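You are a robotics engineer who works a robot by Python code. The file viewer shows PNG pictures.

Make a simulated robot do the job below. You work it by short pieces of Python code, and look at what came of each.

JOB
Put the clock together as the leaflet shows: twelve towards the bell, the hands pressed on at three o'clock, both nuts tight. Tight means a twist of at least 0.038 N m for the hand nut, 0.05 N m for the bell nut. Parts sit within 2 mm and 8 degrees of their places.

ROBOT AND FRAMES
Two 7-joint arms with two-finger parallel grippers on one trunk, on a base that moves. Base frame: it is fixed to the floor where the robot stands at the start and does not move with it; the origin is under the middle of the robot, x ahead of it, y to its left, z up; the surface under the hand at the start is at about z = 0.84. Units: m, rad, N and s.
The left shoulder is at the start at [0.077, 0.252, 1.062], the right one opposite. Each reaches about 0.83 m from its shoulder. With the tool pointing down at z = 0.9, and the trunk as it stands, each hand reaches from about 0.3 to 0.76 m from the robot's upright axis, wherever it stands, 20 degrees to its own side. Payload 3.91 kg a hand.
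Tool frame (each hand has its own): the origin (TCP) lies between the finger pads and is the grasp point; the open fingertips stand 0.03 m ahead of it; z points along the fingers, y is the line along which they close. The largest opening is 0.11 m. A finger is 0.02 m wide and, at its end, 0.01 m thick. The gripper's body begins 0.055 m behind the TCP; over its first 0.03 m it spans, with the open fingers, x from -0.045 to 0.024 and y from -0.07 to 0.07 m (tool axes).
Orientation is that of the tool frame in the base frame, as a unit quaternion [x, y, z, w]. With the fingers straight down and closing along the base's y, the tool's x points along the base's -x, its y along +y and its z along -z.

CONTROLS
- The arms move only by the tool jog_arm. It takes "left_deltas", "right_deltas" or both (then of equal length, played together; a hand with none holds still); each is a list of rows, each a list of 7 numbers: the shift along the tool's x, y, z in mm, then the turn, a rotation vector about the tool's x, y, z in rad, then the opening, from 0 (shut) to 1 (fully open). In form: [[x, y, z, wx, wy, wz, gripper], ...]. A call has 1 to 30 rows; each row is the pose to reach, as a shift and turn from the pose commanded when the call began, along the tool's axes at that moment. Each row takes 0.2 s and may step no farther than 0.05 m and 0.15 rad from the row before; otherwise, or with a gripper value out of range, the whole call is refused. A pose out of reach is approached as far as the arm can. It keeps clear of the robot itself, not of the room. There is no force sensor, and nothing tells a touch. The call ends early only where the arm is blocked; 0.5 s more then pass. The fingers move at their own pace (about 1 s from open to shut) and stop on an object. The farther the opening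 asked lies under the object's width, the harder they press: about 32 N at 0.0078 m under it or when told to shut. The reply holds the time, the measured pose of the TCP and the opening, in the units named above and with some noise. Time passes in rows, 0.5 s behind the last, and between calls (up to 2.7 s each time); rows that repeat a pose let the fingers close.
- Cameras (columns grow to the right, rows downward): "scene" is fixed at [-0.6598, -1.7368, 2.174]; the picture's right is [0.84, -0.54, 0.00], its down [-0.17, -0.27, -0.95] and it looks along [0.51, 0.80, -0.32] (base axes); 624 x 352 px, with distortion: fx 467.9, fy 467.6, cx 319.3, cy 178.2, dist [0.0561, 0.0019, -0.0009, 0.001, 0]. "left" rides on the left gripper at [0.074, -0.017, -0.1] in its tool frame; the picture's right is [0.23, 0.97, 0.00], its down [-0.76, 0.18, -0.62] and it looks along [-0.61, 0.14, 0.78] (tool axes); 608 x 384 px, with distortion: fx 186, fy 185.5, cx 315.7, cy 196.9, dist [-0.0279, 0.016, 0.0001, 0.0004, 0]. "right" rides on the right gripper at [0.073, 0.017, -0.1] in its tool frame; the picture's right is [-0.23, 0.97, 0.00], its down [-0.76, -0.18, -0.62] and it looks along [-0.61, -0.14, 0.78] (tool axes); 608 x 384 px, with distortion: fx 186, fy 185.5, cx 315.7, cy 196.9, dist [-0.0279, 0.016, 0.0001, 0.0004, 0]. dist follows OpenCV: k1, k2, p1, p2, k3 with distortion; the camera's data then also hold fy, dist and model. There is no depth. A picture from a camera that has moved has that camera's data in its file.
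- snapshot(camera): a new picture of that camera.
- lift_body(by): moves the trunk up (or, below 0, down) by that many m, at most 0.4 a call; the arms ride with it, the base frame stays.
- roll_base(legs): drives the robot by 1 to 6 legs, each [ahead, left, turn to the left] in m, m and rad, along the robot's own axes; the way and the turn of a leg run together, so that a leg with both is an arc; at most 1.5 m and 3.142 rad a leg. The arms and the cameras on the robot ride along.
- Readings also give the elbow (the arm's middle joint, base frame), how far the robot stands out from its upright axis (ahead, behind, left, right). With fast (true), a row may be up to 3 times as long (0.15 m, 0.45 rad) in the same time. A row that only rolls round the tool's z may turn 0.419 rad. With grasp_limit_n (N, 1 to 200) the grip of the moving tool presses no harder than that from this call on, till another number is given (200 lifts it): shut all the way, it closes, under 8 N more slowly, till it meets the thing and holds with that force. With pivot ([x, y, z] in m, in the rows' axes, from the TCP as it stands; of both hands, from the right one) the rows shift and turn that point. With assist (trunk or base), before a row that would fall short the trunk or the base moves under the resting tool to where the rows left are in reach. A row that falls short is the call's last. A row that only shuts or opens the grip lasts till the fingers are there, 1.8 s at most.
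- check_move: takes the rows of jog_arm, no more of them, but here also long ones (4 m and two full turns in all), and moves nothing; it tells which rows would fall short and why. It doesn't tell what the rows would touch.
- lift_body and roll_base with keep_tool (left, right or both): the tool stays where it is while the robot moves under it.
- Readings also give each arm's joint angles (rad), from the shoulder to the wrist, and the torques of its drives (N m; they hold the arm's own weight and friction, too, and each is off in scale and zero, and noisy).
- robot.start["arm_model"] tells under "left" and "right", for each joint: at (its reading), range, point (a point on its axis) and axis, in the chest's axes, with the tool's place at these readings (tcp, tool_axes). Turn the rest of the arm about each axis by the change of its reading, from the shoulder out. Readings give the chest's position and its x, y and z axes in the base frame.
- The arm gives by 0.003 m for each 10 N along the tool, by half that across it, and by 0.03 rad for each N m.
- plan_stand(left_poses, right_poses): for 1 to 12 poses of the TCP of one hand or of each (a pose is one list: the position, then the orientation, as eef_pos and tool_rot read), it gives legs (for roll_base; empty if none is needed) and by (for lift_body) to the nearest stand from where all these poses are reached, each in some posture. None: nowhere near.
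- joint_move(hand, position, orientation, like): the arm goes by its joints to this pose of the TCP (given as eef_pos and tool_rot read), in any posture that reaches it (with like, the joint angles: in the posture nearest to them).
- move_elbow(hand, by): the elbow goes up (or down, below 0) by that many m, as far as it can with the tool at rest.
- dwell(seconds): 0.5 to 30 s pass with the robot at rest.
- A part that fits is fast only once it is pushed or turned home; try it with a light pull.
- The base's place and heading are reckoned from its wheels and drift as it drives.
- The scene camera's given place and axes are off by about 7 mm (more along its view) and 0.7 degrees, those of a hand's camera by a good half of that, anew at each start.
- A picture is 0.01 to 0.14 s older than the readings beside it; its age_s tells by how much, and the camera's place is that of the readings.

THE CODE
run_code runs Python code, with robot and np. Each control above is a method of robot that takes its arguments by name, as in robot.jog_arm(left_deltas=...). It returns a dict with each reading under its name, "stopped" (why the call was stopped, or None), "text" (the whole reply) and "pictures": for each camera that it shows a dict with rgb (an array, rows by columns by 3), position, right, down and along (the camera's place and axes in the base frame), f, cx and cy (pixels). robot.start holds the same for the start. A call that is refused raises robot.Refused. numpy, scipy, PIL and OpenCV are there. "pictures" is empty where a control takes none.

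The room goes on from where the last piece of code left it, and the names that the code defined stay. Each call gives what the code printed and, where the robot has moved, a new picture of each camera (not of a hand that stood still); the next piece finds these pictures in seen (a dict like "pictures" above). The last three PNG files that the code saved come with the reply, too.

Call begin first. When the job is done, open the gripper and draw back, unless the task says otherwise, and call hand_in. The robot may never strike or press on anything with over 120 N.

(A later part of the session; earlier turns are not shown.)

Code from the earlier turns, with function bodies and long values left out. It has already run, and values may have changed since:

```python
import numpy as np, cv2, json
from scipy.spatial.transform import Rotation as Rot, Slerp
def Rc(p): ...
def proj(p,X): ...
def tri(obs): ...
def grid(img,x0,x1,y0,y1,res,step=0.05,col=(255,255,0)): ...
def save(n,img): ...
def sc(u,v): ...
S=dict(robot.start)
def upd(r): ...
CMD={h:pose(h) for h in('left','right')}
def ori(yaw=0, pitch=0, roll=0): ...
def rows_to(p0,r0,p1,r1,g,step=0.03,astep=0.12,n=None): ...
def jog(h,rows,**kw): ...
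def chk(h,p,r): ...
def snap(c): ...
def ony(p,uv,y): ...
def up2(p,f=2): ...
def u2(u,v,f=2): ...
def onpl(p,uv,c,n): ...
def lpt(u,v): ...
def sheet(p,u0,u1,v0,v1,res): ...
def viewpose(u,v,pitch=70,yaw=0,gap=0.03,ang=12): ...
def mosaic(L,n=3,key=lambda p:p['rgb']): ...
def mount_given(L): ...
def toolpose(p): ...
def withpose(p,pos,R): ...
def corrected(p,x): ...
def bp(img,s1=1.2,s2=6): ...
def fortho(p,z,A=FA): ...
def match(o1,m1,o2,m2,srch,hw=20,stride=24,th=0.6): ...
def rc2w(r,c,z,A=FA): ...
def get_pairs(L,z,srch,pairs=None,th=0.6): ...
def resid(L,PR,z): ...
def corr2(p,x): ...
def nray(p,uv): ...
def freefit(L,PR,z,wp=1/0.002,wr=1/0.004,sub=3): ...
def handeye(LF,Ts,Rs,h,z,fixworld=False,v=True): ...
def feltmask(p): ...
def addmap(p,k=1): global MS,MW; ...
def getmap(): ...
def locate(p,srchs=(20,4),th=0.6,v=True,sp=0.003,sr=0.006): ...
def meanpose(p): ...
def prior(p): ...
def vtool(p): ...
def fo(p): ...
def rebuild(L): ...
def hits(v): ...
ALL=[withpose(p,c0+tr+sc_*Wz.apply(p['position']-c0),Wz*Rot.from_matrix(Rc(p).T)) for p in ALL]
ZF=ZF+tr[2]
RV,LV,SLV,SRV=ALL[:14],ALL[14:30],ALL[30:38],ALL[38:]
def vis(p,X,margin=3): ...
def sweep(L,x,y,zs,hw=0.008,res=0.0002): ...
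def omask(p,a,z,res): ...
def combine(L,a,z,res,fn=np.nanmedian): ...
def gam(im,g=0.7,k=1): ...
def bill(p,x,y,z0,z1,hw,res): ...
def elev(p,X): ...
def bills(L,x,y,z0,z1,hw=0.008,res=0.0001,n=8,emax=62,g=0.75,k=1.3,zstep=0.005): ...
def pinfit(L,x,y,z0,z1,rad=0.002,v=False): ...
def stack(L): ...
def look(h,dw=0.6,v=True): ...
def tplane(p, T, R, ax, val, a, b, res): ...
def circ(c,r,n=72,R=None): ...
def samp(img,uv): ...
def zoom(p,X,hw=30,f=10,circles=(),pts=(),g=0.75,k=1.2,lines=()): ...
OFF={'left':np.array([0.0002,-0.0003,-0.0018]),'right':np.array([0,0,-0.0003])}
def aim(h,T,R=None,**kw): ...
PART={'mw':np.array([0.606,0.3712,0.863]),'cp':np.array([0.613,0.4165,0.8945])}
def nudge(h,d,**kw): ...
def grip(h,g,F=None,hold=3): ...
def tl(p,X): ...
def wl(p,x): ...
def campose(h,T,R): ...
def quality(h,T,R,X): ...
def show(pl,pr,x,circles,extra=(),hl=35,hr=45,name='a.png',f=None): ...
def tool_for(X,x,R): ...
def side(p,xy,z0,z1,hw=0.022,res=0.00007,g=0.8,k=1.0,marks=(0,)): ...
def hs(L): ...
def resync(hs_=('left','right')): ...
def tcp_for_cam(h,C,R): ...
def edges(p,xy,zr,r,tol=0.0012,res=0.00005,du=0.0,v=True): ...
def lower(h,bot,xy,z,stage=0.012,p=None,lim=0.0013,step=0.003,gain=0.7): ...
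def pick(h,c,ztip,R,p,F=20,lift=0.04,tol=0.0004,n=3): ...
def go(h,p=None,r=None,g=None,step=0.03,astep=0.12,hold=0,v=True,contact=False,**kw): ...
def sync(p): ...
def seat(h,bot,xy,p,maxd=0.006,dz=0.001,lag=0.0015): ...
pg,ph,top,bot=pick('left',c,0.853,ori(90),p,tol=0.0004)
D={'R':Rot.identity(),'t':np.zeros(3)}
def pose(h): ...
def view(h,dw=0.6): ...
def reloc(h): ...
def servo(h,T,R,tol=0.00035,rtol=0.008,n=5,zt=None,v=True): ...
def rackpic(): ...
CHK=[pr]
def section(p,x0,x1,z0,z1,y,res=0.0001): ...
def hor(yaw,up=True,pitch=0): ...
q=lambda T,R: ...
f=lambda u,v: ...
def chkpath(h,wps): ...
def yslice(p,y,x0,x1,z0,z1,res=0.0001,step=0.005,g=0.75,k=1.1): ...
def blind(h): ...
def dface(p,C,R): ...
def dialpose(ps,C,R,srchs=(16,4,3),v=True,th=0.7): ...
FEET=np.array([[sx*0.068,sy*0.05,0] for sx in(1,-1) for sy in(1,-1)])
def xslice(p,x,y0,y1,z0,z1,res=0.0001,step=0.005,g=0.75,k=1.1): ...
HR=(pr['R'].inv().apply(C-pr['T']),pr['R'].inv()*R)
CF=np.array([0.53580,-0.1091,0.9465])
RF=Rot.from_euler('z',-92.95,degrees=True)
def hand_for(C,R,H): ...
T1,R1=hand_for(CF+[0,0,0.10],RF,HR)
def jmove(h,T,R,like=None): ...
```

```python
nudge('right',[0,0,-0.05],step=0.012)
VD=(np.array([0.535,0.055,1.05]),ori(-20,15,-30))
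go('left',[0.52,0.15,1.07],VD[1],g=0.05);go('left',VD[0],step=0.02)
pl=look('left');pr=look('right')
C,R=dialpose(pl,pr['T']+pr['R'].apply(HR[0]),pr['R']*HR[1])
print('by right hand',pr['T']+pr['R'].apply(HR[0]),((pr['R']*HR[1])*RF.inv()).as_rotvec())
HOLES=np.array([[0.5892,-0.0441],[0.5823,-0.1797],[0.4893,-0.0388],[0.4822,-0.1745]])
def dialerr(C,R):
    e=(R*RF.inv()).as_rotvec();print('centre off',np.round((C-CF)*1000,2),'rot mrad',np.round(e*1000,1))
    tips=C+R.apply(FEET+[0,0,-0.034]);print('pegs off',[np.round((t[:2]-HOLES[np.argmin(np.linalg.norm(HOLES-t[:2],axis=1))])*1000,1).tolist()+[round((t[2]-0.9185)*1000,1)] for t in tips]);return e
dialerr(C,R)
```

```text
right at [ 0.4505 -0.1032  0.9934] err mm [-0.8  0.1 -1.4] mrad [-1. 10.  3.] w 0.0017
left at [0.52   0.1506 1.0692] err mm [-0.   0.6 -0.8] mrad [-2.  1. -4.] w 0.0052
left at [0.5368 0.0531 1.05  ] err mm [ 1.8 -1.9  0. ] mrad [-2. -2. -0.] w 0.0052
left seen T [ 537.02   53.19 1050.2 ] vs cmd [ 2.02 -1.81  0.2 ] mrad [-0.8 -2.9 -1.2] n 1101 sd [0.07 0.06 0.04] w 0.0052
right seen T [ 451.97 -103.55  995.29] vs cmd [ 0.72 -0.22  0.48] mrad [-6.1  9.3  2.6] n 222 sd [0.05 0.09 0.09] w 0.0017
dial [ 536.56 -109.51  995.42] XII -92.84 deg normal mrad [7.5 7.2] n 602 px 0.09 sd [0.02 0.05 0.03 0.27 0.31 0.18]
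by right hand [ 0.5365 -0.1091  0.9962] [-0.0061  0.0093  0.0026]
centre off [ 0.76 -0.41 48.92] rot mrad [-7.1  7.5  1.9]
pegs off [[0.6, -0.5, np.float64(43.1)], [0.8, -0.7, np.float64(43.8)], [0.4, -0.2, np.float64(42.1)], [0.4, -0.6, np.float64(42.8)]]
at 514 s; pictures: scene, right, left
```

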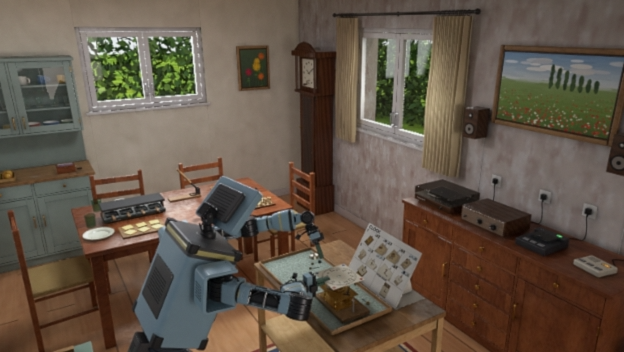

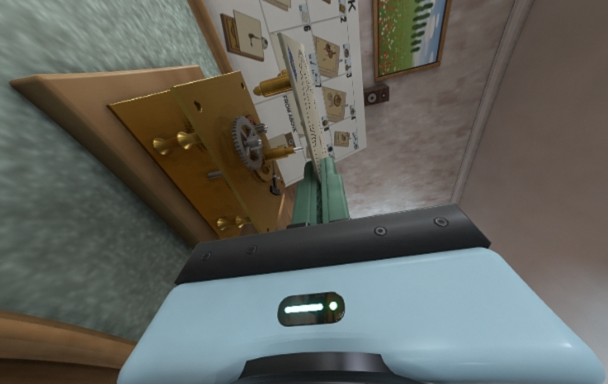

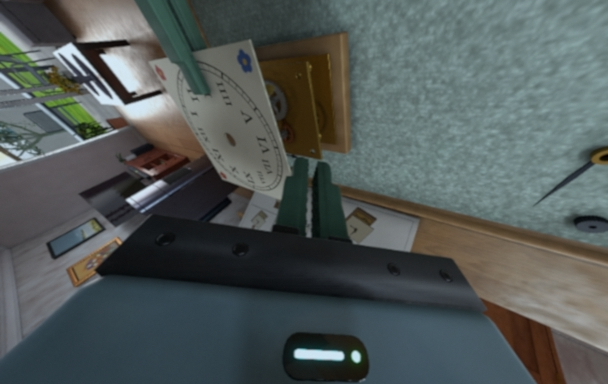

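```python
def dial_move(Ct,C,R,rot=True,g=1.0,step=0.006):
    p0,r0=CMD['right'];dR=Rot.from_rotvec((RF*R.inv()).as_rotvec()*g) if rot else Rot.identity()
    d=np.array(Ct)-C;d[:2]*=g
    go('right',C+d+dR.apply(p0-C),dR*r0,step=step,v=False,contact=True)
def dial_see(C,R):
    global pl
    pl=look('left',v=False);C,R=dialpose(pl,C,R,v=False);dialerr(C,R);return C,R
dial_move(CF+[0,0,0.035],C,R);C,R=dial_see(CF+[0,0,0.035],RF)
dial_move(CF+[0,0,0.017],C,R,rot=(R*RF.inv()).magnitude()>0.005,g=0.7,step=0.004);C,R=dial_see(CF+[0,0,0.017],RF)
dial_move(CF+[0,0,0.009],C,R,rot=False,g=0.6,step=0.002);C,R=dial_see(CF+[0,0,0.009],RF)
pr=look('right')
def feetpics(C,R):
    out=[]
    for p,ids in((pr,(2,3,0)),(pl,(0,2))):
        for i in ids:
            if vis(p,[*HOLES[i],0.92]): out.append(side(p,HOLES[i],0.910,0.945,hw=0.009,res=0.00007,k=1.5,marks=(0,-0.0035,0.0035)))
    return hs(out)
save('a.png',feetpics(C,R))
```

```text
centre off [ 0.12 -0.15 34.99] rot mrad [-1.1 -0.2 -3.2]
pegs off [[-0.2, -0.2, np.float64(29.1)], [0.1, 0.0, np.float64(29.1)], [0.4, -0.0, np.float64(28.9)], [0.4, 0.1, np.float64(28.9)]]
centre off [ 0.41 -0.05 18.26] rot mrad [-1.1 -0.6 -2.8]
pegs off [[0.2, -0.1, np.float64(12.4)], [0.4, 0.1, np.float64(12.3)], [0.6, 0.1, np.float64(12.2)], [0.7, 0.2, np.float64(12.2)]]
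centre off [-0.55  0.65  8.68] rot mrad [-0.9 -0.7 -2.9]
pegs off [[-0.8, 0.6, np.float64(2.8)], [-0.5, 0.8, np.float64(2.7)], [-0.3, 0.8, np.float64(2.7)], [-0.3, 0.9, np.float64(2.6)]]
right seen T [ 450.74 -102.27  954.42] vs cmd [0.57 0.35 1.37] mrad [-6.5  9.2 -0.5] n 175 sd [0.04 0.08 0.08] w 0.0017
at 520 s; pictures: scene, right, a.png
```

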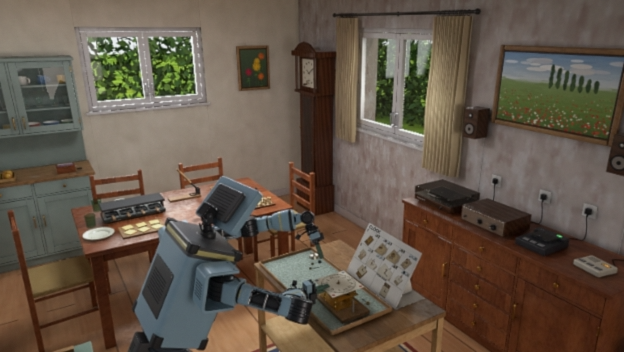

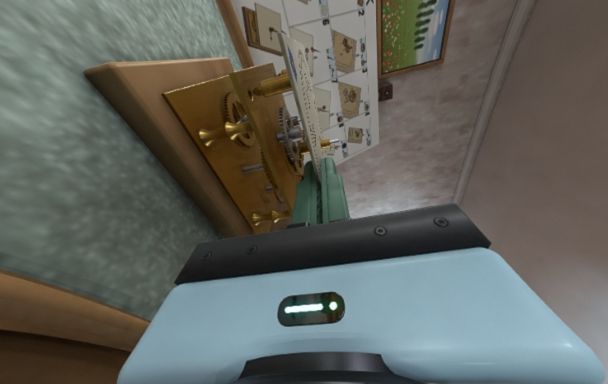

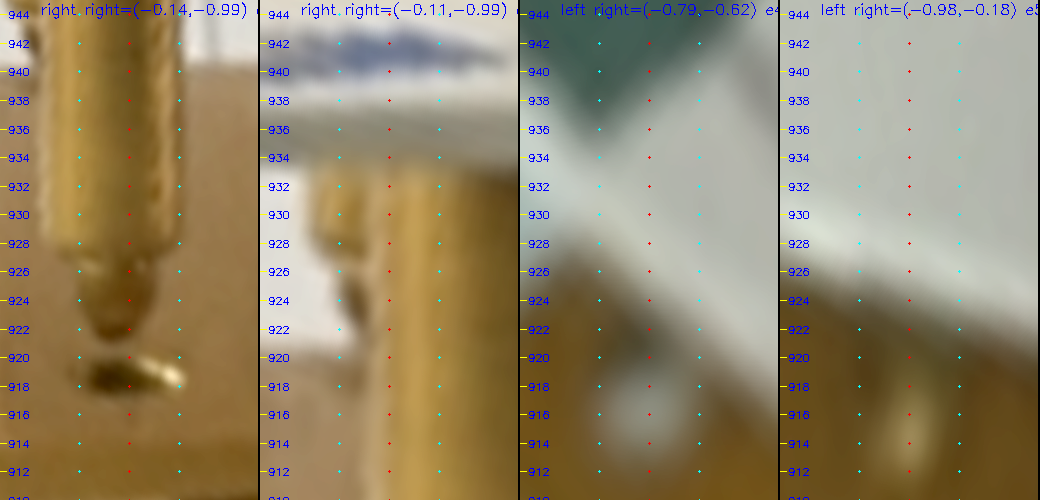

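```python
nudge('right',[0.0004,-0.0008,-0.002],step=0.001,v=False);C,R=dial_see(CF+[0,0,0.007],RF)
dial_move(CF+[0,0,0.003],C,R,rot=False,g=0.5,step=0.001);C,R=dial_see(CF+[0,0,0.003],RF)
pr=look('right');print(pr['tq'])
save('a.png',feetpics(C,R))
```

```text
centre off [-0.11 -1.08  5.91] rot mrad [-1.4 -0.7 -3.1]
pegs off [[-0.4, -1.2, np.float64(0.0)], [-0.1, -0.9, np.float64(-0.0)], [0.2, -1.0, np.float64(-0.1)], [0.2, -0.8, np.float64(-0.2)]]
centre off [-0.06  0.14  3.88] rot mrad [-0.9 -0.9 -2.9]
pegs off [[-0.3, 0.1, np.float64(-2.0)], [-0.1, 0.3, np.float64(-2.1)], [0.2, 0.3, np.float64(-2.1)], [0.2, 0.4, np.float64(-2.2)]]
right seen T [ 451.31 -102.77  949.63] vs cmd [0.69 0.11 1.49] mrad [-5.6  9.4 -0.3] n 168 sd [0.04 0.09 0.08] w 0.0017
[17.19  1.48  9.03  1.49 -1.83 -0.61 -0.07]
at 524 s; pictures: scene, right, a.png
```

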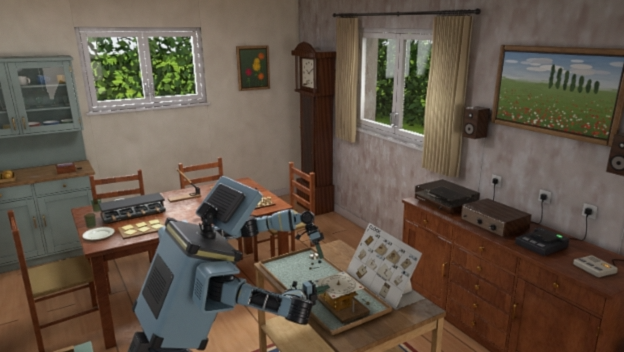

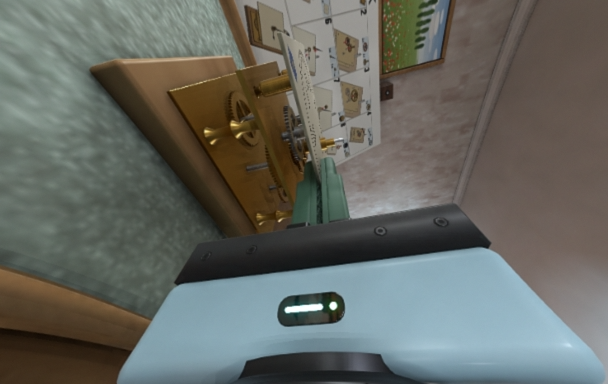

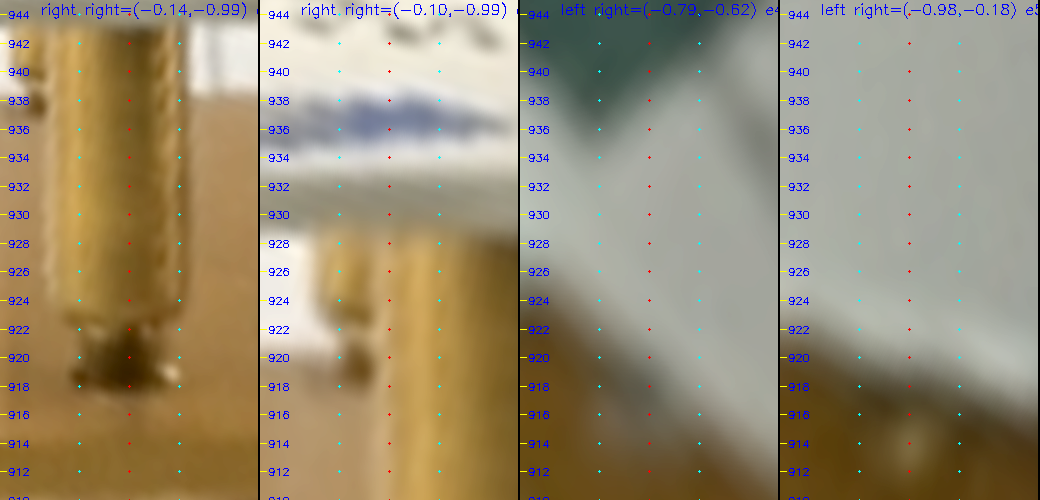

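```python
for k in range(5):
    nudge('right',[0,-0.00005,-0.0012],step=0.0006,v=False,contact=True);C,R=dial_see(C-[0,0,0.001],R);print(S['right_joint torques'])
    if S['right_joint torques'][0]<13.5: break
pr=look('right')
save('a.png',feetpics(C,R))
```

```text
centre off [ 0.3  -0.18  2.4 ] rot mrad [-1.4 -0.7 -2.8]
pegs off [[0.1, -0.2, np.float64(-3.5)], [0.3, -0.0, np.float64(-3.5)], [0.5, -0.0, np.float64(-3.7)], [0.6, 0.1, np.float64(-3.7)]]
[17.03, 1.72, 9.06, 2.03, -1.8, -0.68, -0.14]
centre off [ 0.35 -0.29  1.28] rot mrad [-1.7 -0.4 -2.7]
pegs off [[0.1, -0.4, np.float64(-4.6)], [0.3, -0.1, np.float64(-4.6)], [0.6, -0.2, np.float64(-4.8)], [0.6, -0.0, np.float64(-4.9)]]
[17.06, 1.02, 9.58, 1.63, -1.78, -0.71, -0.1]
centre off [ 0.36 -0.36  0.26] rot mrad [-1.  -0.9 -2.6]
pegs off [[0.1, -0.4, np.float64(-5.6)], [0.4, -0.2, np.float64(-5.7)], [0.6, -0.2, np.float64(-5.8)], [0.6, -0.1, np.float64(-5.9)]]
[17.03, 1.14, 8.66, 1.66, -1.7, -0.65, -0.1]
centre off [ 0.07 -0.41  0.21] rot mrad [ -2.8 -10.3  -1.2]
pegs off [[0.3, -0.4, np.float64(-5.1)], [0.5, -0.4, np.float64(-6.2)], [0.5, -0.2, np.float64(-5.4)], [0.6, -0.3, np.float64(-6.5)]]
[13.49, 2.37, 6.39, 1.07, -0.45, -0.47, -0.04]
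right seen T [ 451.35 -103.32  945.24] vs cmd [ 0.73 -0.24  1.91] mrad [-7.1  1.3  1.3] n 159 sd [0.03 0.07 0.08] w 0.0017
at 530 s; pictures: scene, right, a.png
```

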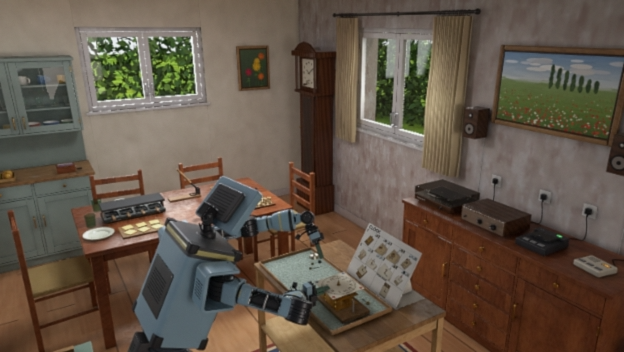

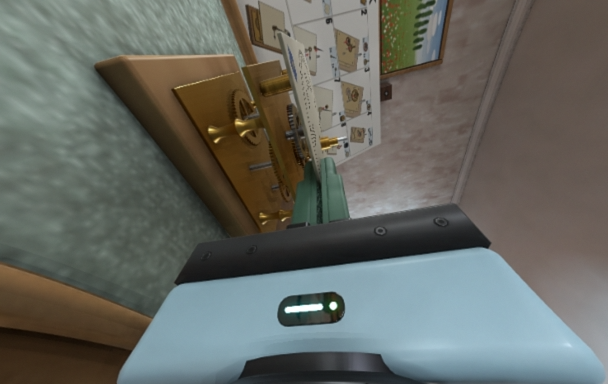

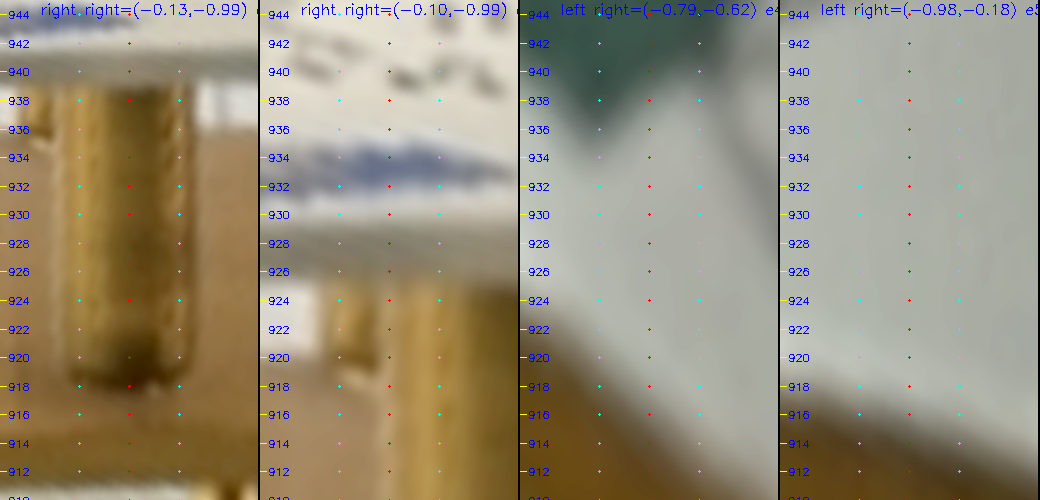

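```python
nudge('right',[0,0,0.0009],v=False,contact=True)
grip('right',0.075,hold=2);C,R=dial_see(CF,RF)
pr=look('right');print('tcp vs dial',R.inv().apply(pr['T']-C)*1000)
nudge('right',np.array([-0.0499,0.0026,0]),step=0.006);C,R=dial_see(CF,RF)
pr=look('right')
save('a.png',feetpics(C,R))
```

```text
right width 0.0076
centre off [ 0.14 -0.38  0.03] rot mrad [-2.4 -4.6 -1.1]
pegs off [[0.1, -0.4, np.float64(-5.6)], [0.4, -0.3, np.float64(-6.1)], [0.4, -0.2, np.float64(-5.9)], [0.4, -0.2, np.float64(-6.4)]]
right seen T [ 451.17 -103.8   944.56] vs cmd [ 0.55 -0.72  0.33] mrad [-7.2  1.1  1.4] n 158 sd [0.03 0.07 0.09] w 0.0076
tcp vs dial [ -1.2157 -84.9501  -1.5596]
right at [ 0.3996 -0.1007  0.9445] err mm [-1.1 -0.2  0.3] mrad [-2.  2.  3.] w 0.0076
centre off [ 0.11 -0.36  0.03] rot mrad [-2.  -4.7 -1.2]
pegs off [[0.1, -0.4, np.float64(-5.6)], [0.4, -0.3, np.float64(-6.1)], [0.4, -0.2, np.float64(-5.9)], [0.4, -0.2, np.float64(-6.3)]]
right seen T [ 400.96 -101.36  945.64] vs cmd [ 0.24 -0.88  1.41] mrad [-5.6  2.   1.3] n 207 sd [0.04 0.06 0.07] w 0.0076
at 536 s; pictures: scene, right, a.png
```

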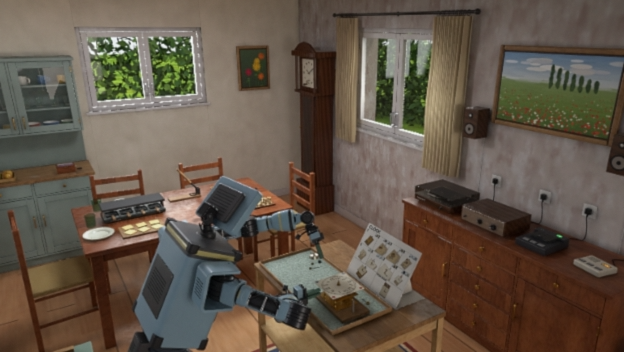

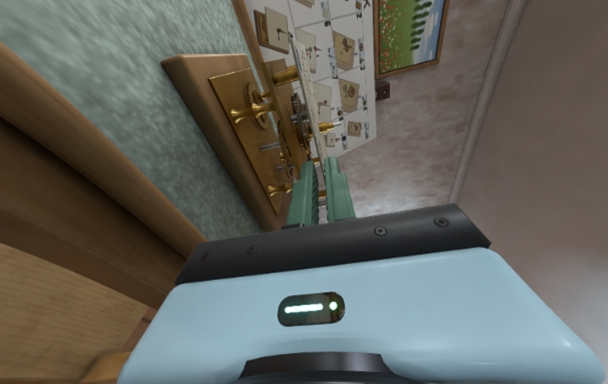

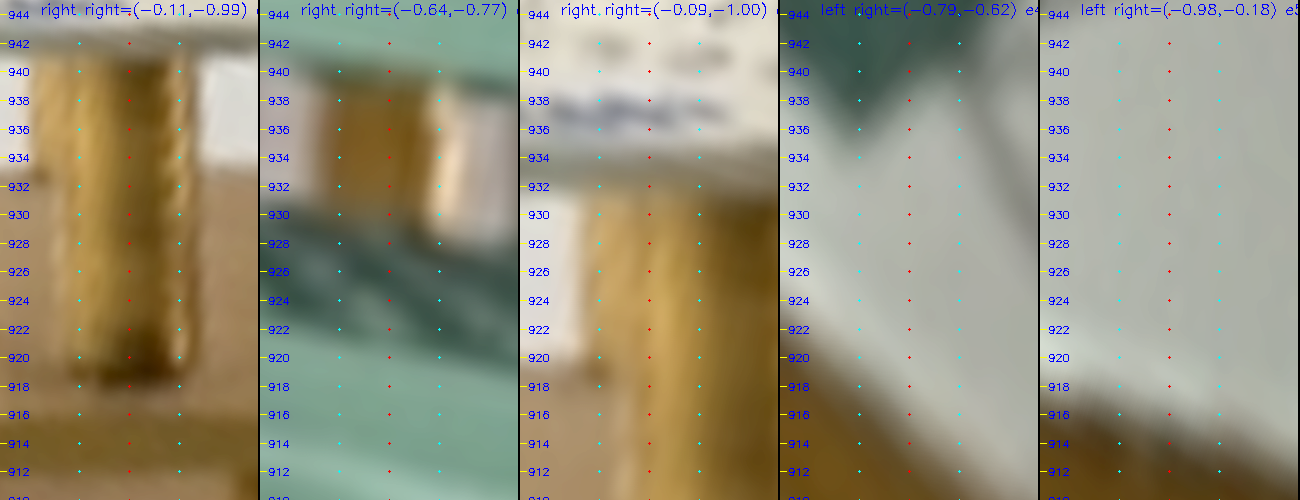

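```python
go('left',[0.52,0.16,1.08]);go('left',[0.48,0.32,1.08],ori(0))
print(chkpath('right',[([0.40,-0.10,1.02],CMD['right'][1]),([0.43,-0.12,1.09],hor(-3,True,-40)),([0.47,-0.15,1.10],ori(0))]))
go('right',[0.40,-0.10,1.02],step=0.02)
go('right',[0.43,-0.12,1.09],hor(-3,True,-40))
go('right',[0.47,-0.15,1.10],ori(0));print(S['right_joint angles'])
```

```text
left at [0.5191 0.16   1.0796] err mm [-0.9 -0.  -0.4] mrad [-2. -2. -0.] w 0.0052
left at [0.4792 0.3205 1.0806] err mm [-0.8  0.5  0.6] mrad [ 4. -2.  2.] w 0.0052
8 rows: right hand would fall short: row 3, 4, 5, 6, 7, 8 (row 3: joint 1, 7 at its end (1 is at the shoulder); short by 0.008 m and 0.07 rad; another posture of the arm reaches the last pose; with assist the robot looks for a place from which the rows are in reach)
right at [ 0.3981 -0.1002  1.0202] err mm [-1.9 -0.2  0.2] mrad [-4.  4.  3.] w 0.0076
NOTE ['right hand out of reach, approached as far as the arm can: row 6 (row 6: joint 1, 7 at its end (1 is at the shoulder); short by 0.008 m and 0.07 rad)']
Traceback (most recent call last):
  File "code106", line 5, in <module>
    go('right',[0.43,-0.12,1.09],hor(-3,True,-40))
    ~~^^^^^^^^^^^^^^^^^^^^^^^^^^^^^^^^^^^^^^^^^^^^
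  File "code54", line 20, in go
    raise RuntimeError('short or stopped at %s, wanted %s'%(pm,p))
RuntimeError: short or stopped at [ 0.4262 -0.1186  1.0816], wanted [ 0.43 -0.12  1.09]
at 542 s; pictures: scene, right, left
```

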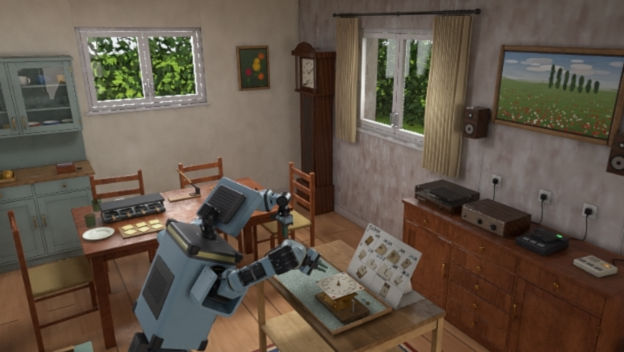

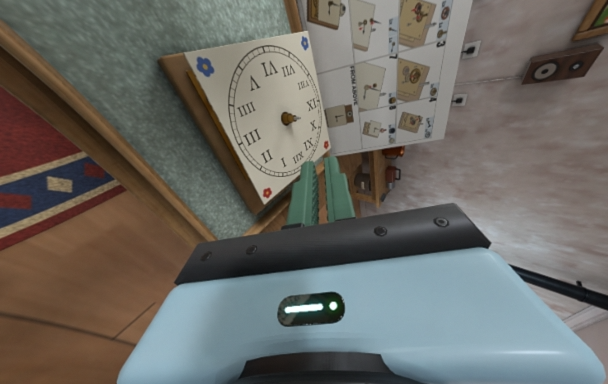

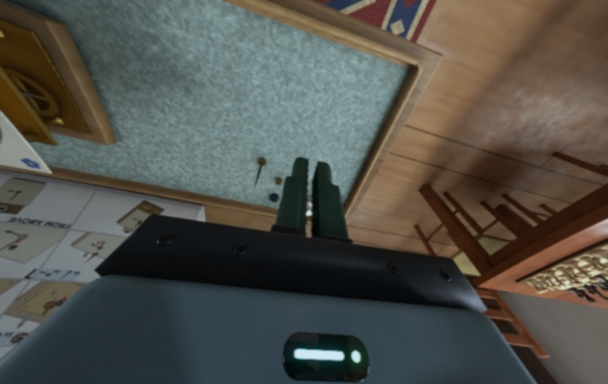

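```python
print(S['right_joint angles'],chk('right',[0.43,-0.16,1.17],hor(-3,True,-10)))
go('right',[0.43,-0.16,1.17],hor(-3,True,-10))
jmove('right',[0.42,-0.18,1.18],ori(0),like=[2.6,0.55,-1.35,1.5,-1.1,1.95,-1.9])
```

```text
[2.962, 0.801, -2.478, 2.22, 0.899, -0.932, -3.014] every row is in reach
right at [ 0.4316 -0.1587  1.1697] err mm [ 1.6  1.3 -0.3] mrad [ 3.  1. -1.] w 0.0076
None [ 0.4208 -0.1807  1.1807] [ 0.002 -0.     0.002] [2.606, 0.761, -1.754, 1.342, -1.216, 1.866, -2.55]
at 548 s; pictures: scene, right
```

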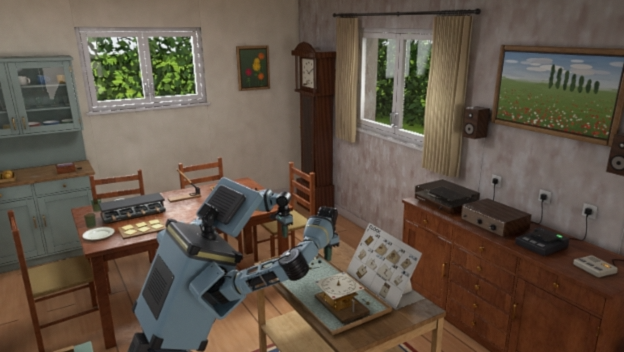

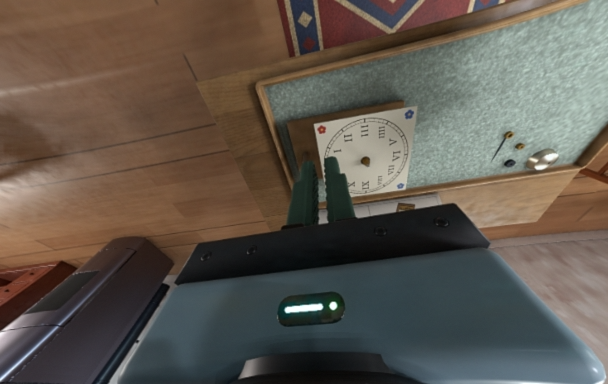

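```python
r=upd(robot.roll_base(legs=[[0.123,-0.16,0.003]]));print(r['stopped'],S['robot x, y, heading'],S['stands out'])
reloc('left')
go('right',[0.58,-0.17,1.06],ori(0),g=0.27)
pr=look('right');C,R=dialpose(pr,CF,RF);DIAL=(C,R)
a=(0.63,0.675,-0.215,-0.14);res=0.00007
save('a.png',grid(gam(combine([SRV[3],SRV[4],SRV[6],SRV[8],SRV[7],CHK[0]],a,0.848,res),0.8,1.2),*a,res,0.005))
save('b.png',bills([ALL[i] for i in(6,13,39,41,42,44,45,46)]+CHK+[pg],0.651,-0.198,0.84,0.872,hw=0.013,res=0.00013,emax=72))
for T in([0.654,-0.198,1.03],[0.654,-0.198,0.879]): print(chk('right',T,ori(-3)))
```

```text
None [0.001, -0.0262, 0.001] [0.655, 0.291, 0.442, 0.531]
loc n 1366 med px 0.05 d [-0.8  0.1  0.4  1.1  0.7 -0.7] sd [0.15 0.05 0.05 0.14 0.45 0.06]
shift at tool [-0.8332  0.1294  0.3945] yaw mrad -0.7139427200306644 n 1366
right at [ 0.5813 -0.1685  1.0618] err mm [1.3 1.5 1.8] mrad [ 2.  2. -5.] w 0.0296
right seen T [ 581.8  -169.33 1063.02] vs cmd [1.8  0.67 3.02] mrad [-1.4 -0.8 -2.3] n 586 sd [0.13 0.08 0.13] w 0.0296
dial [ 535.91 -109.4   947.38] XII -92.97 deg normal mrad [2.  1.5] n 555 px 0.08 sd [0.01 0.02 0.06 0.83 0.73 0.16]
every row is in reach
every row is in reach
at 554 s; pictures: scene, right, left, a.png, b.png
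```

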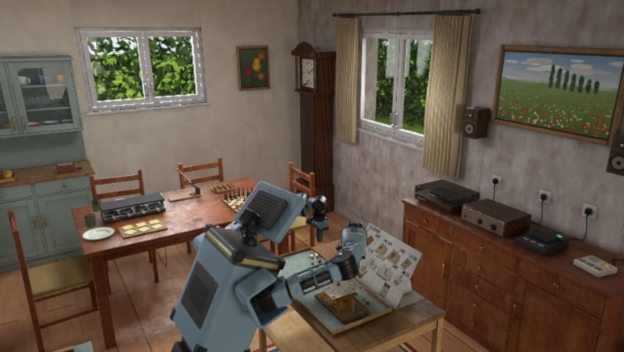

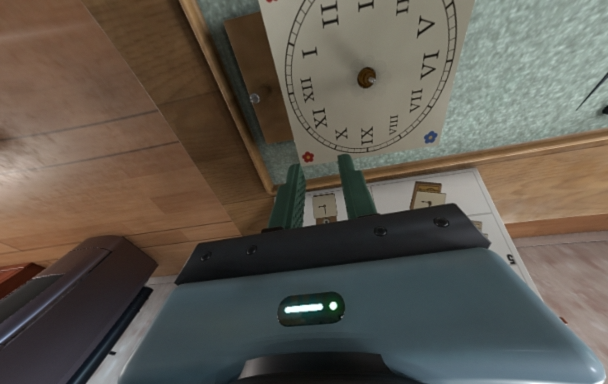

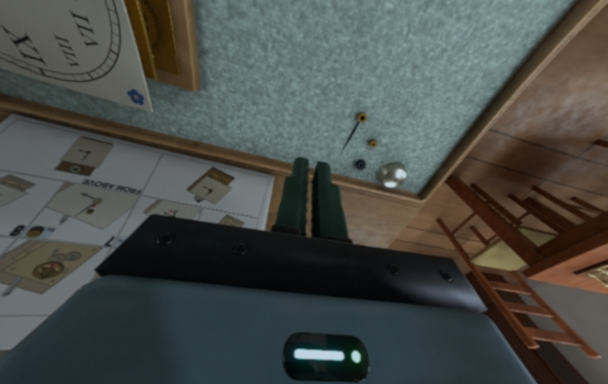

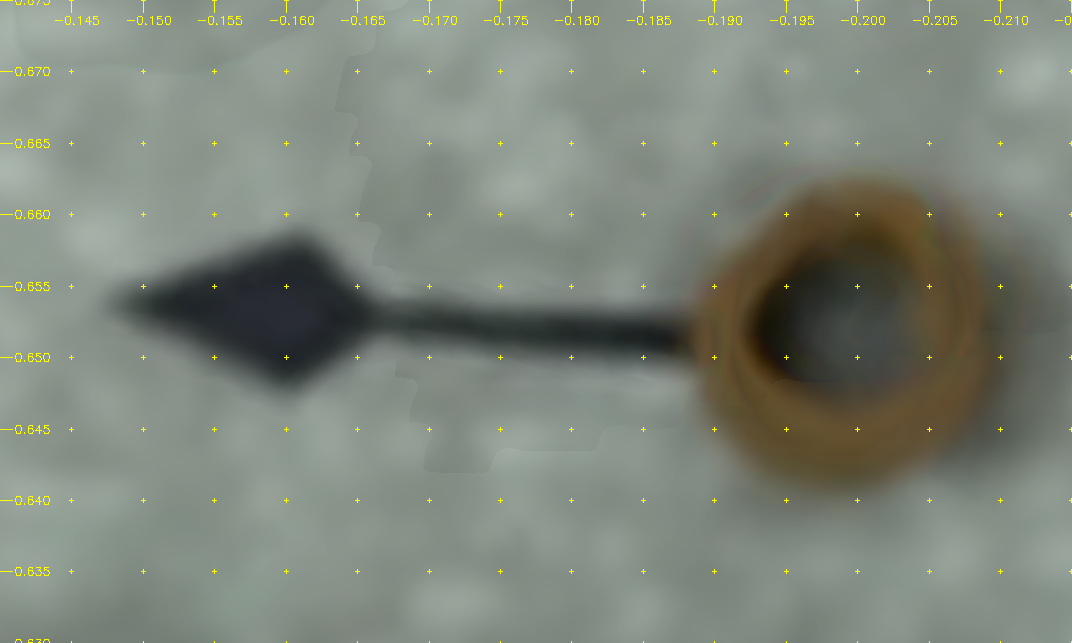

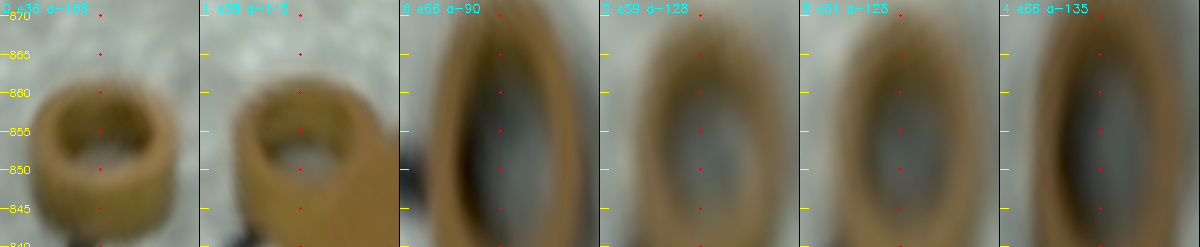

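```python
OFF['right']=pr['T']-CMD['right'][0]-[0,0,0.001]
c=PART['hh']=np.array([0.6508,-0.1989,0.855])
for T,o in[([0.62,0.04,0.97],(-90,20,0)),([0.615,0.07,0.97],(-90,20,0)),([0.62,0.04,0.99],(-90,30,0))]:
    print(chk('left',T,ori(*o)),quality('left',T,ori(*o),np.array([0.625,-0.13,0.946])),quality('left',T,ori(*o),c))
go('left',[0.62,0.06,1.03],ori(-90,20,0),g=0.6);go('left',[0.62,0.05,0.97])
aim('right',[c[0]+0.003,c[1],0.99],ori(-3));aim('right',[c[0]+0.003,c[1],0.915],step=0.015)
pr=look('right');pl=look('left')
save('a.png',yslice(pl,-0.135,0.58,0.72,0.9,1.04,res=0.00016,step=0.01,k=1.4))
```

```text
every row is in reach uv [292. 239.] px/mm across 0.67 up 0.65 elev 18 az -86 uv [306. 209.] px/mm across 0.48 up 0.42 elev 28 az -83
every row is in reach uv [293. 245.] px/mm across 0.61 up 0.60 elev 17 az -85 uv [306. 215.] px/mm across 0.45 up 0.41 elev 26 az -82
every row is in reach uv [297. 207.] px/mm across 0.63 up 0.60 elev 18 az -86 uv [312. 179.] px/mm across 0.47 up 0.42 elev 27 az -83
left at [0.6188 0.0583 1.0285] err mm [-1.2 -1.7 -1.5] mrad [ 1. -2. -4.] w 0.0663
left at [0.6191 0.0481 0.9676] err mm [-0.9 -1.9 -2.4] mrad [ 1. -1. -1.] w 0.0663
right at [ 0.6514 -0.2013  0.9877] err mm [-0.6 -1.8 -0.3] mrad [-2.  4. -0.] w 0.0296
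right at [ 0.6526 -0.2009  0.9127] err mm [ 0.6 -1.4 -0.3] mrad [-2. -2. -0.] w 0.0296
locate: few 2
right seen T [ 652.56 -200.09  913.24] vs cmd [ 0.57 -0.52  0.25] mrad [-2.3 -1.5  0.4] n 0 sd [0. 0. 0.] w 0.0296
left seen T [620.09  48.61 969.92] vs cmd [ 0.09 -1.39 -0.08] mrad [ 1.5 -3.7  1.6] n 706 sd [0.04 0.06 0.05] w 0.0663
at 562 s; pictures: scene, right, left, a.png
```

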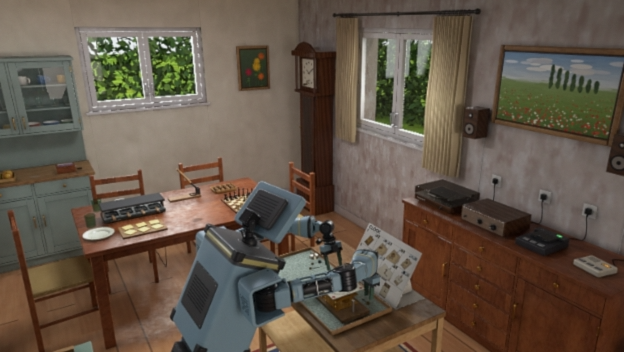

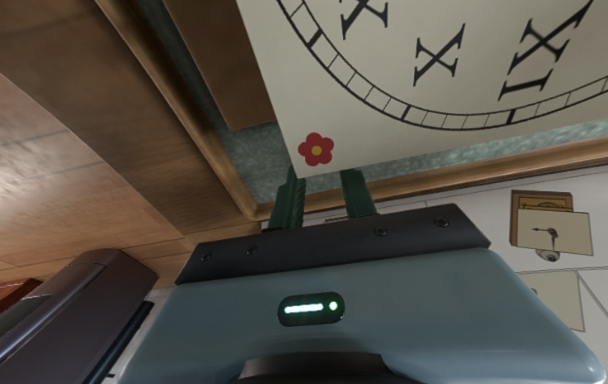

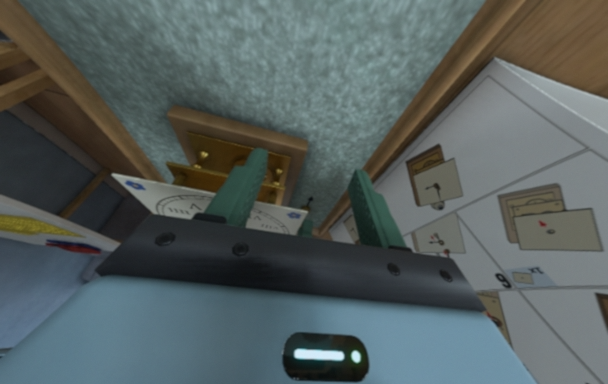

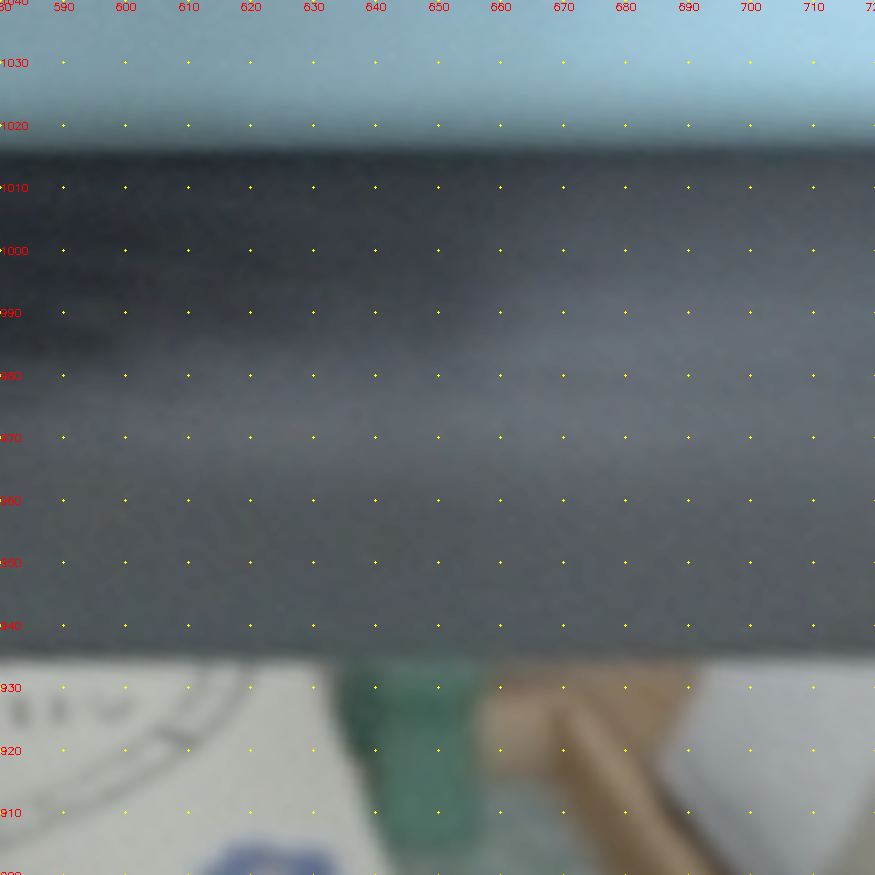

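```python
DIAL=(np.array([0.5359,-0.1094,0.9467]),Rot.from_euler('z',-93.0,degrees=True))
def dlook(h,v=True,p=None):
    p=p or prior(view(h));C,R=dialpose(p,*DIAL,v=False)
    dR=DIAL[1]*R.inv();q=withpose(p,DIAL[0]+dR.apply(p['position']-C),dR*Rot.from_matrix(Rc(p).T));T,R=vtool(q);q['T']=T;q['R']=R;q['n']=-1
    if v: print(h,'by dial T',np.round(T*1000,2),'vs cmd',np.round((T-CMD[h][0])*1000,2),'mrad',np.round((R*CMD[h][1].inv()).as_rotvec()*1000,1),'w',q['w'])
    return q
print(chk('left',[0.635,0.03,0.99],ori(-90,45,0)))
go('left',[0.635,0.03,0.99],ori(-90,45,0),g=1.0)
pr=dlook('right');pl=look('left')
save('a.png',yslice(pl,-0.135,0.56,0.72,0.88,1.04,res=0.00018,step=0.01,k=1.4))
```

```text
every row is in reach
left at [0.6338 0.0298 0.9897] err mm [-1.2 -0.2 -0.3] mrad [-0.  5. -2.] w 0.1098
right by dial T [ 653.7  -198.05  909.34] vs cmd [ 1.7   1.52 -3.65] mrad [ 28.5 -10.3  -7.5] w 0.0296
left seen T [634.51  30.59 990.57] vs cmd [-0.49  0.59  0.57] mrad [ 2.5  2.  -0.4] n 241 sd [0.07 0.06 0.11] w 0.1098
at 565 s; pictures: scene, left, a.png
```

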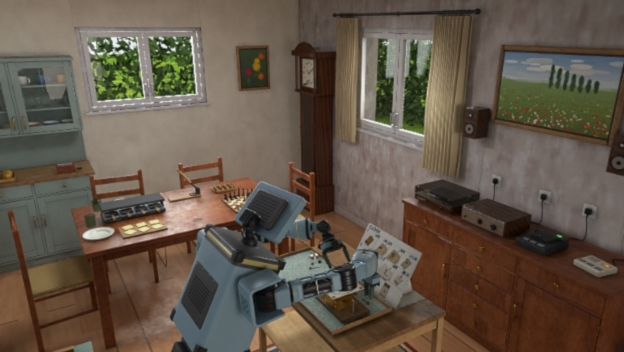

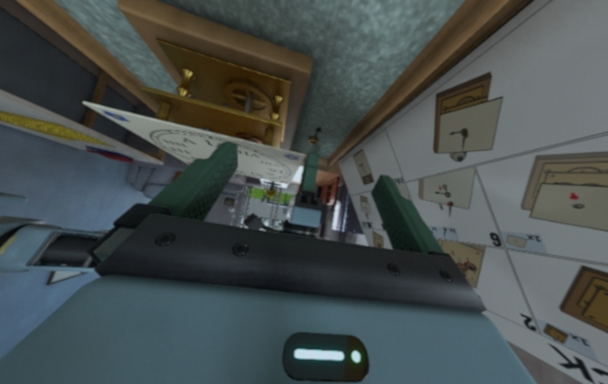

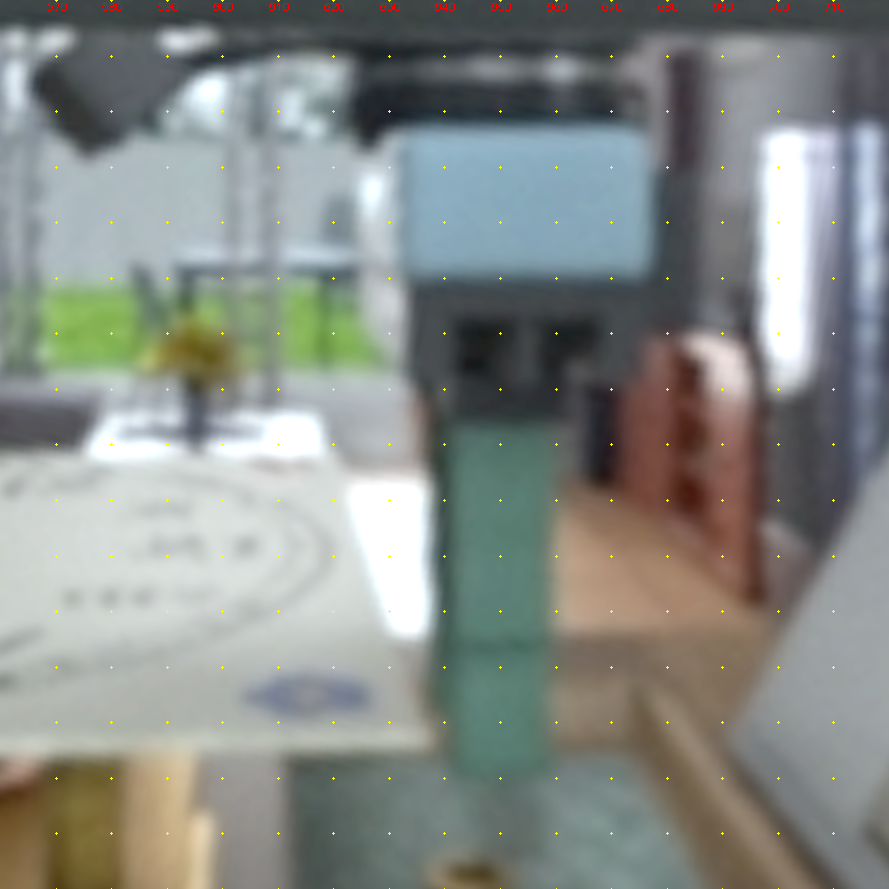

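```python
pr=blind('right')
Tg=np.array([c[0]+0.0025,c[1]-0.0001,0.8795])
nudge('right',Tg+[0,0,0.012]-pr['T'],step=0.006);pr=blind('right')
nudge('right',(Tg-pr['T'])*[0.6,0.6,1],step=0.003);pr=blind('right');pl=look('left')
save('a.png',hs([yslice(pl,-0.135,0.58,0.70,0.88,1.0,res=0.00018,step=0.01,k=1.4),yslice(pl,-0.174,0.62,0.68,0.83,0.89,res=0.0001,step=0.005,k=1.8)]))
```

```text
right read T [ 652.56 -200.12  913.3 ] mrad [-2.3 -1.5  0.4] w 0.0296 tq [22.83  0.05  6.52 -2.07 -0.06  0.11 -0.07]
right at [ 0.6519 -0.1987  0.8932] err mm [-0.9 -0.3  2. ] mrad [-2. -2. -0.] w 0.0296
right read T [ 652.79 -198.55  892.09] mrad [-1.4 -1.6  0.7] w 0.0296 tq [23.45 -0.37  7.   -1.59  0.03  0.07 -0.15]
right at [ 0.6533 -0.1987  0.8797] err mm [ 0.2 -0.   1.1] mrad [-2. -2. -0.] w 0.0296
right read T [ 653.51 -199.03  879.83] mrad [-2.4 -1.4  0.6] w 0.0296 tq [23.34 -0.1   6.85 -1.7  -0.05  0.1  -0.11]
left seen T [634.47  30.55 990.53] vs cmd [-0.53  0.55  0.53] mrad [ 2.5  2.  -0.3] n 242 sd [0.07 0.07 0.11] w 0.1098
at 570 s; pictures: scene, right, a.png
```

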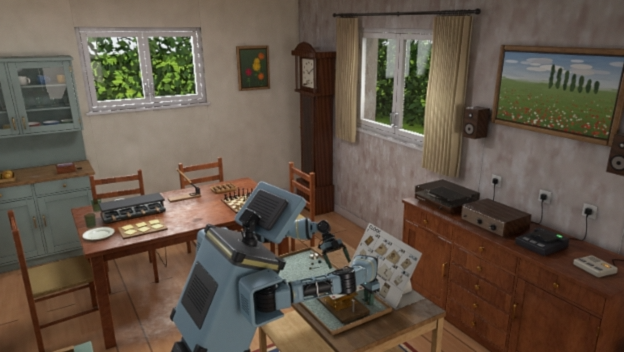

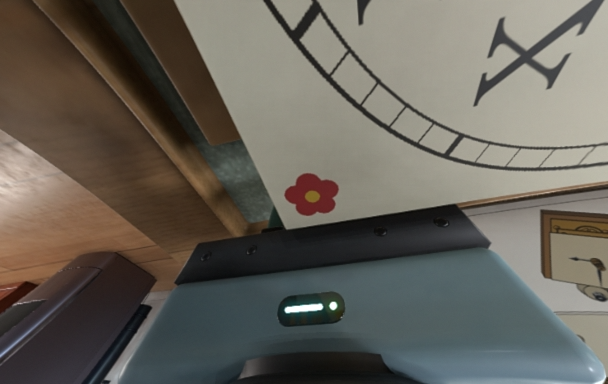

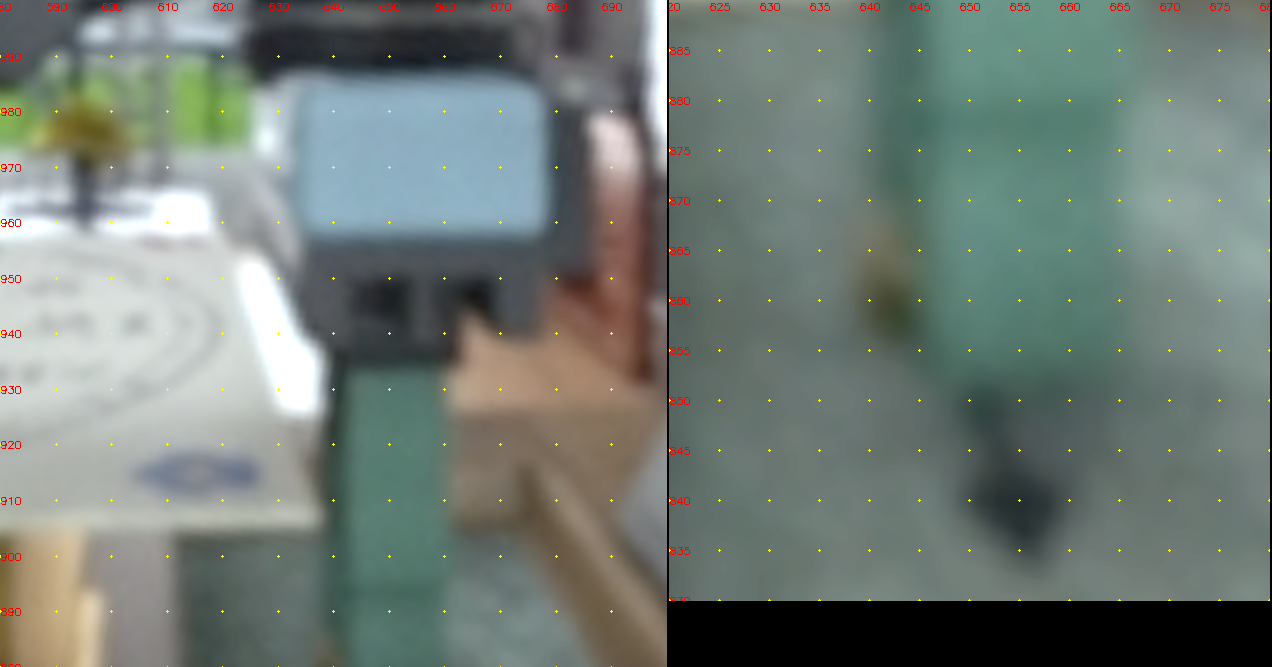

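```python
nudge('right',[0,0,-0.0009],v=False)
grip('right',0,25,hold=4);pg=blind('right')
top=tl(pg,c);bot=tl(pg,[c[0],c[1],ZF]);top[1]=bot[1]=0.0004
armv=pg['R'].inv().apply([np.cos(np.radians(86.8)),np.sin(np.radians(86.8)),0]);print(top,bot,armv)
assert pg['w']>0.012
nudge('right',[0,0,0.02],step=0.005,v=False);nudge('right',[0,0,0.12],step=0.015)
go('left',[0.58,0.16,1.05],ori(-45,15),g=0.05)
ph=look('right')
def inhand(p,top,bot,armv,L,rs,hw=50,f=8,k=1.4): return zoom(p,wl(p,bot+armv*L*0.4),hw,f,[(wl(p,top),r) for r in rs],lines=[(wl(p,bot-[0,0,0.001]),wl(p,bot-[0,0,0.001]+armv*L))],k=k)
save('a.png',inhand(ph,top,bot,armv,0.051,(0.0065,0.0095)))
```

```text
right width 0.0183
right read T [ 653.   -199.19  877.48] mrad [-2.1 -0.6  0.4] w 0.0183 tq [23.15  0.11  6.68 -1.48 -0.01  0.06 -0.09]
[0.0022 0.0004 0.0225] [0.0022 0.0004 0.0306] [-0.0039  1.     -0.0021]
right at [ 0.6532 -0.1986  1.0197] err mm [0.1 0.1 2. ] mrad [-2. -2. -0.] w 0.0183
left at [0.5787 0.1608 1.0486] err mm [-1.3  0.8 -1.4] mrad [ 0.  1. -0.] w 0.0057
right seen T [ 655.02 -198.08 1018.78] vs cmd [1.98 0.63 1.09] mrad [-4.2  0.7  2.7] n 221 sd [0.27 0.12 0.13] w 0.0183
at 578 s; pictures: scene, right, left, a.png
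```

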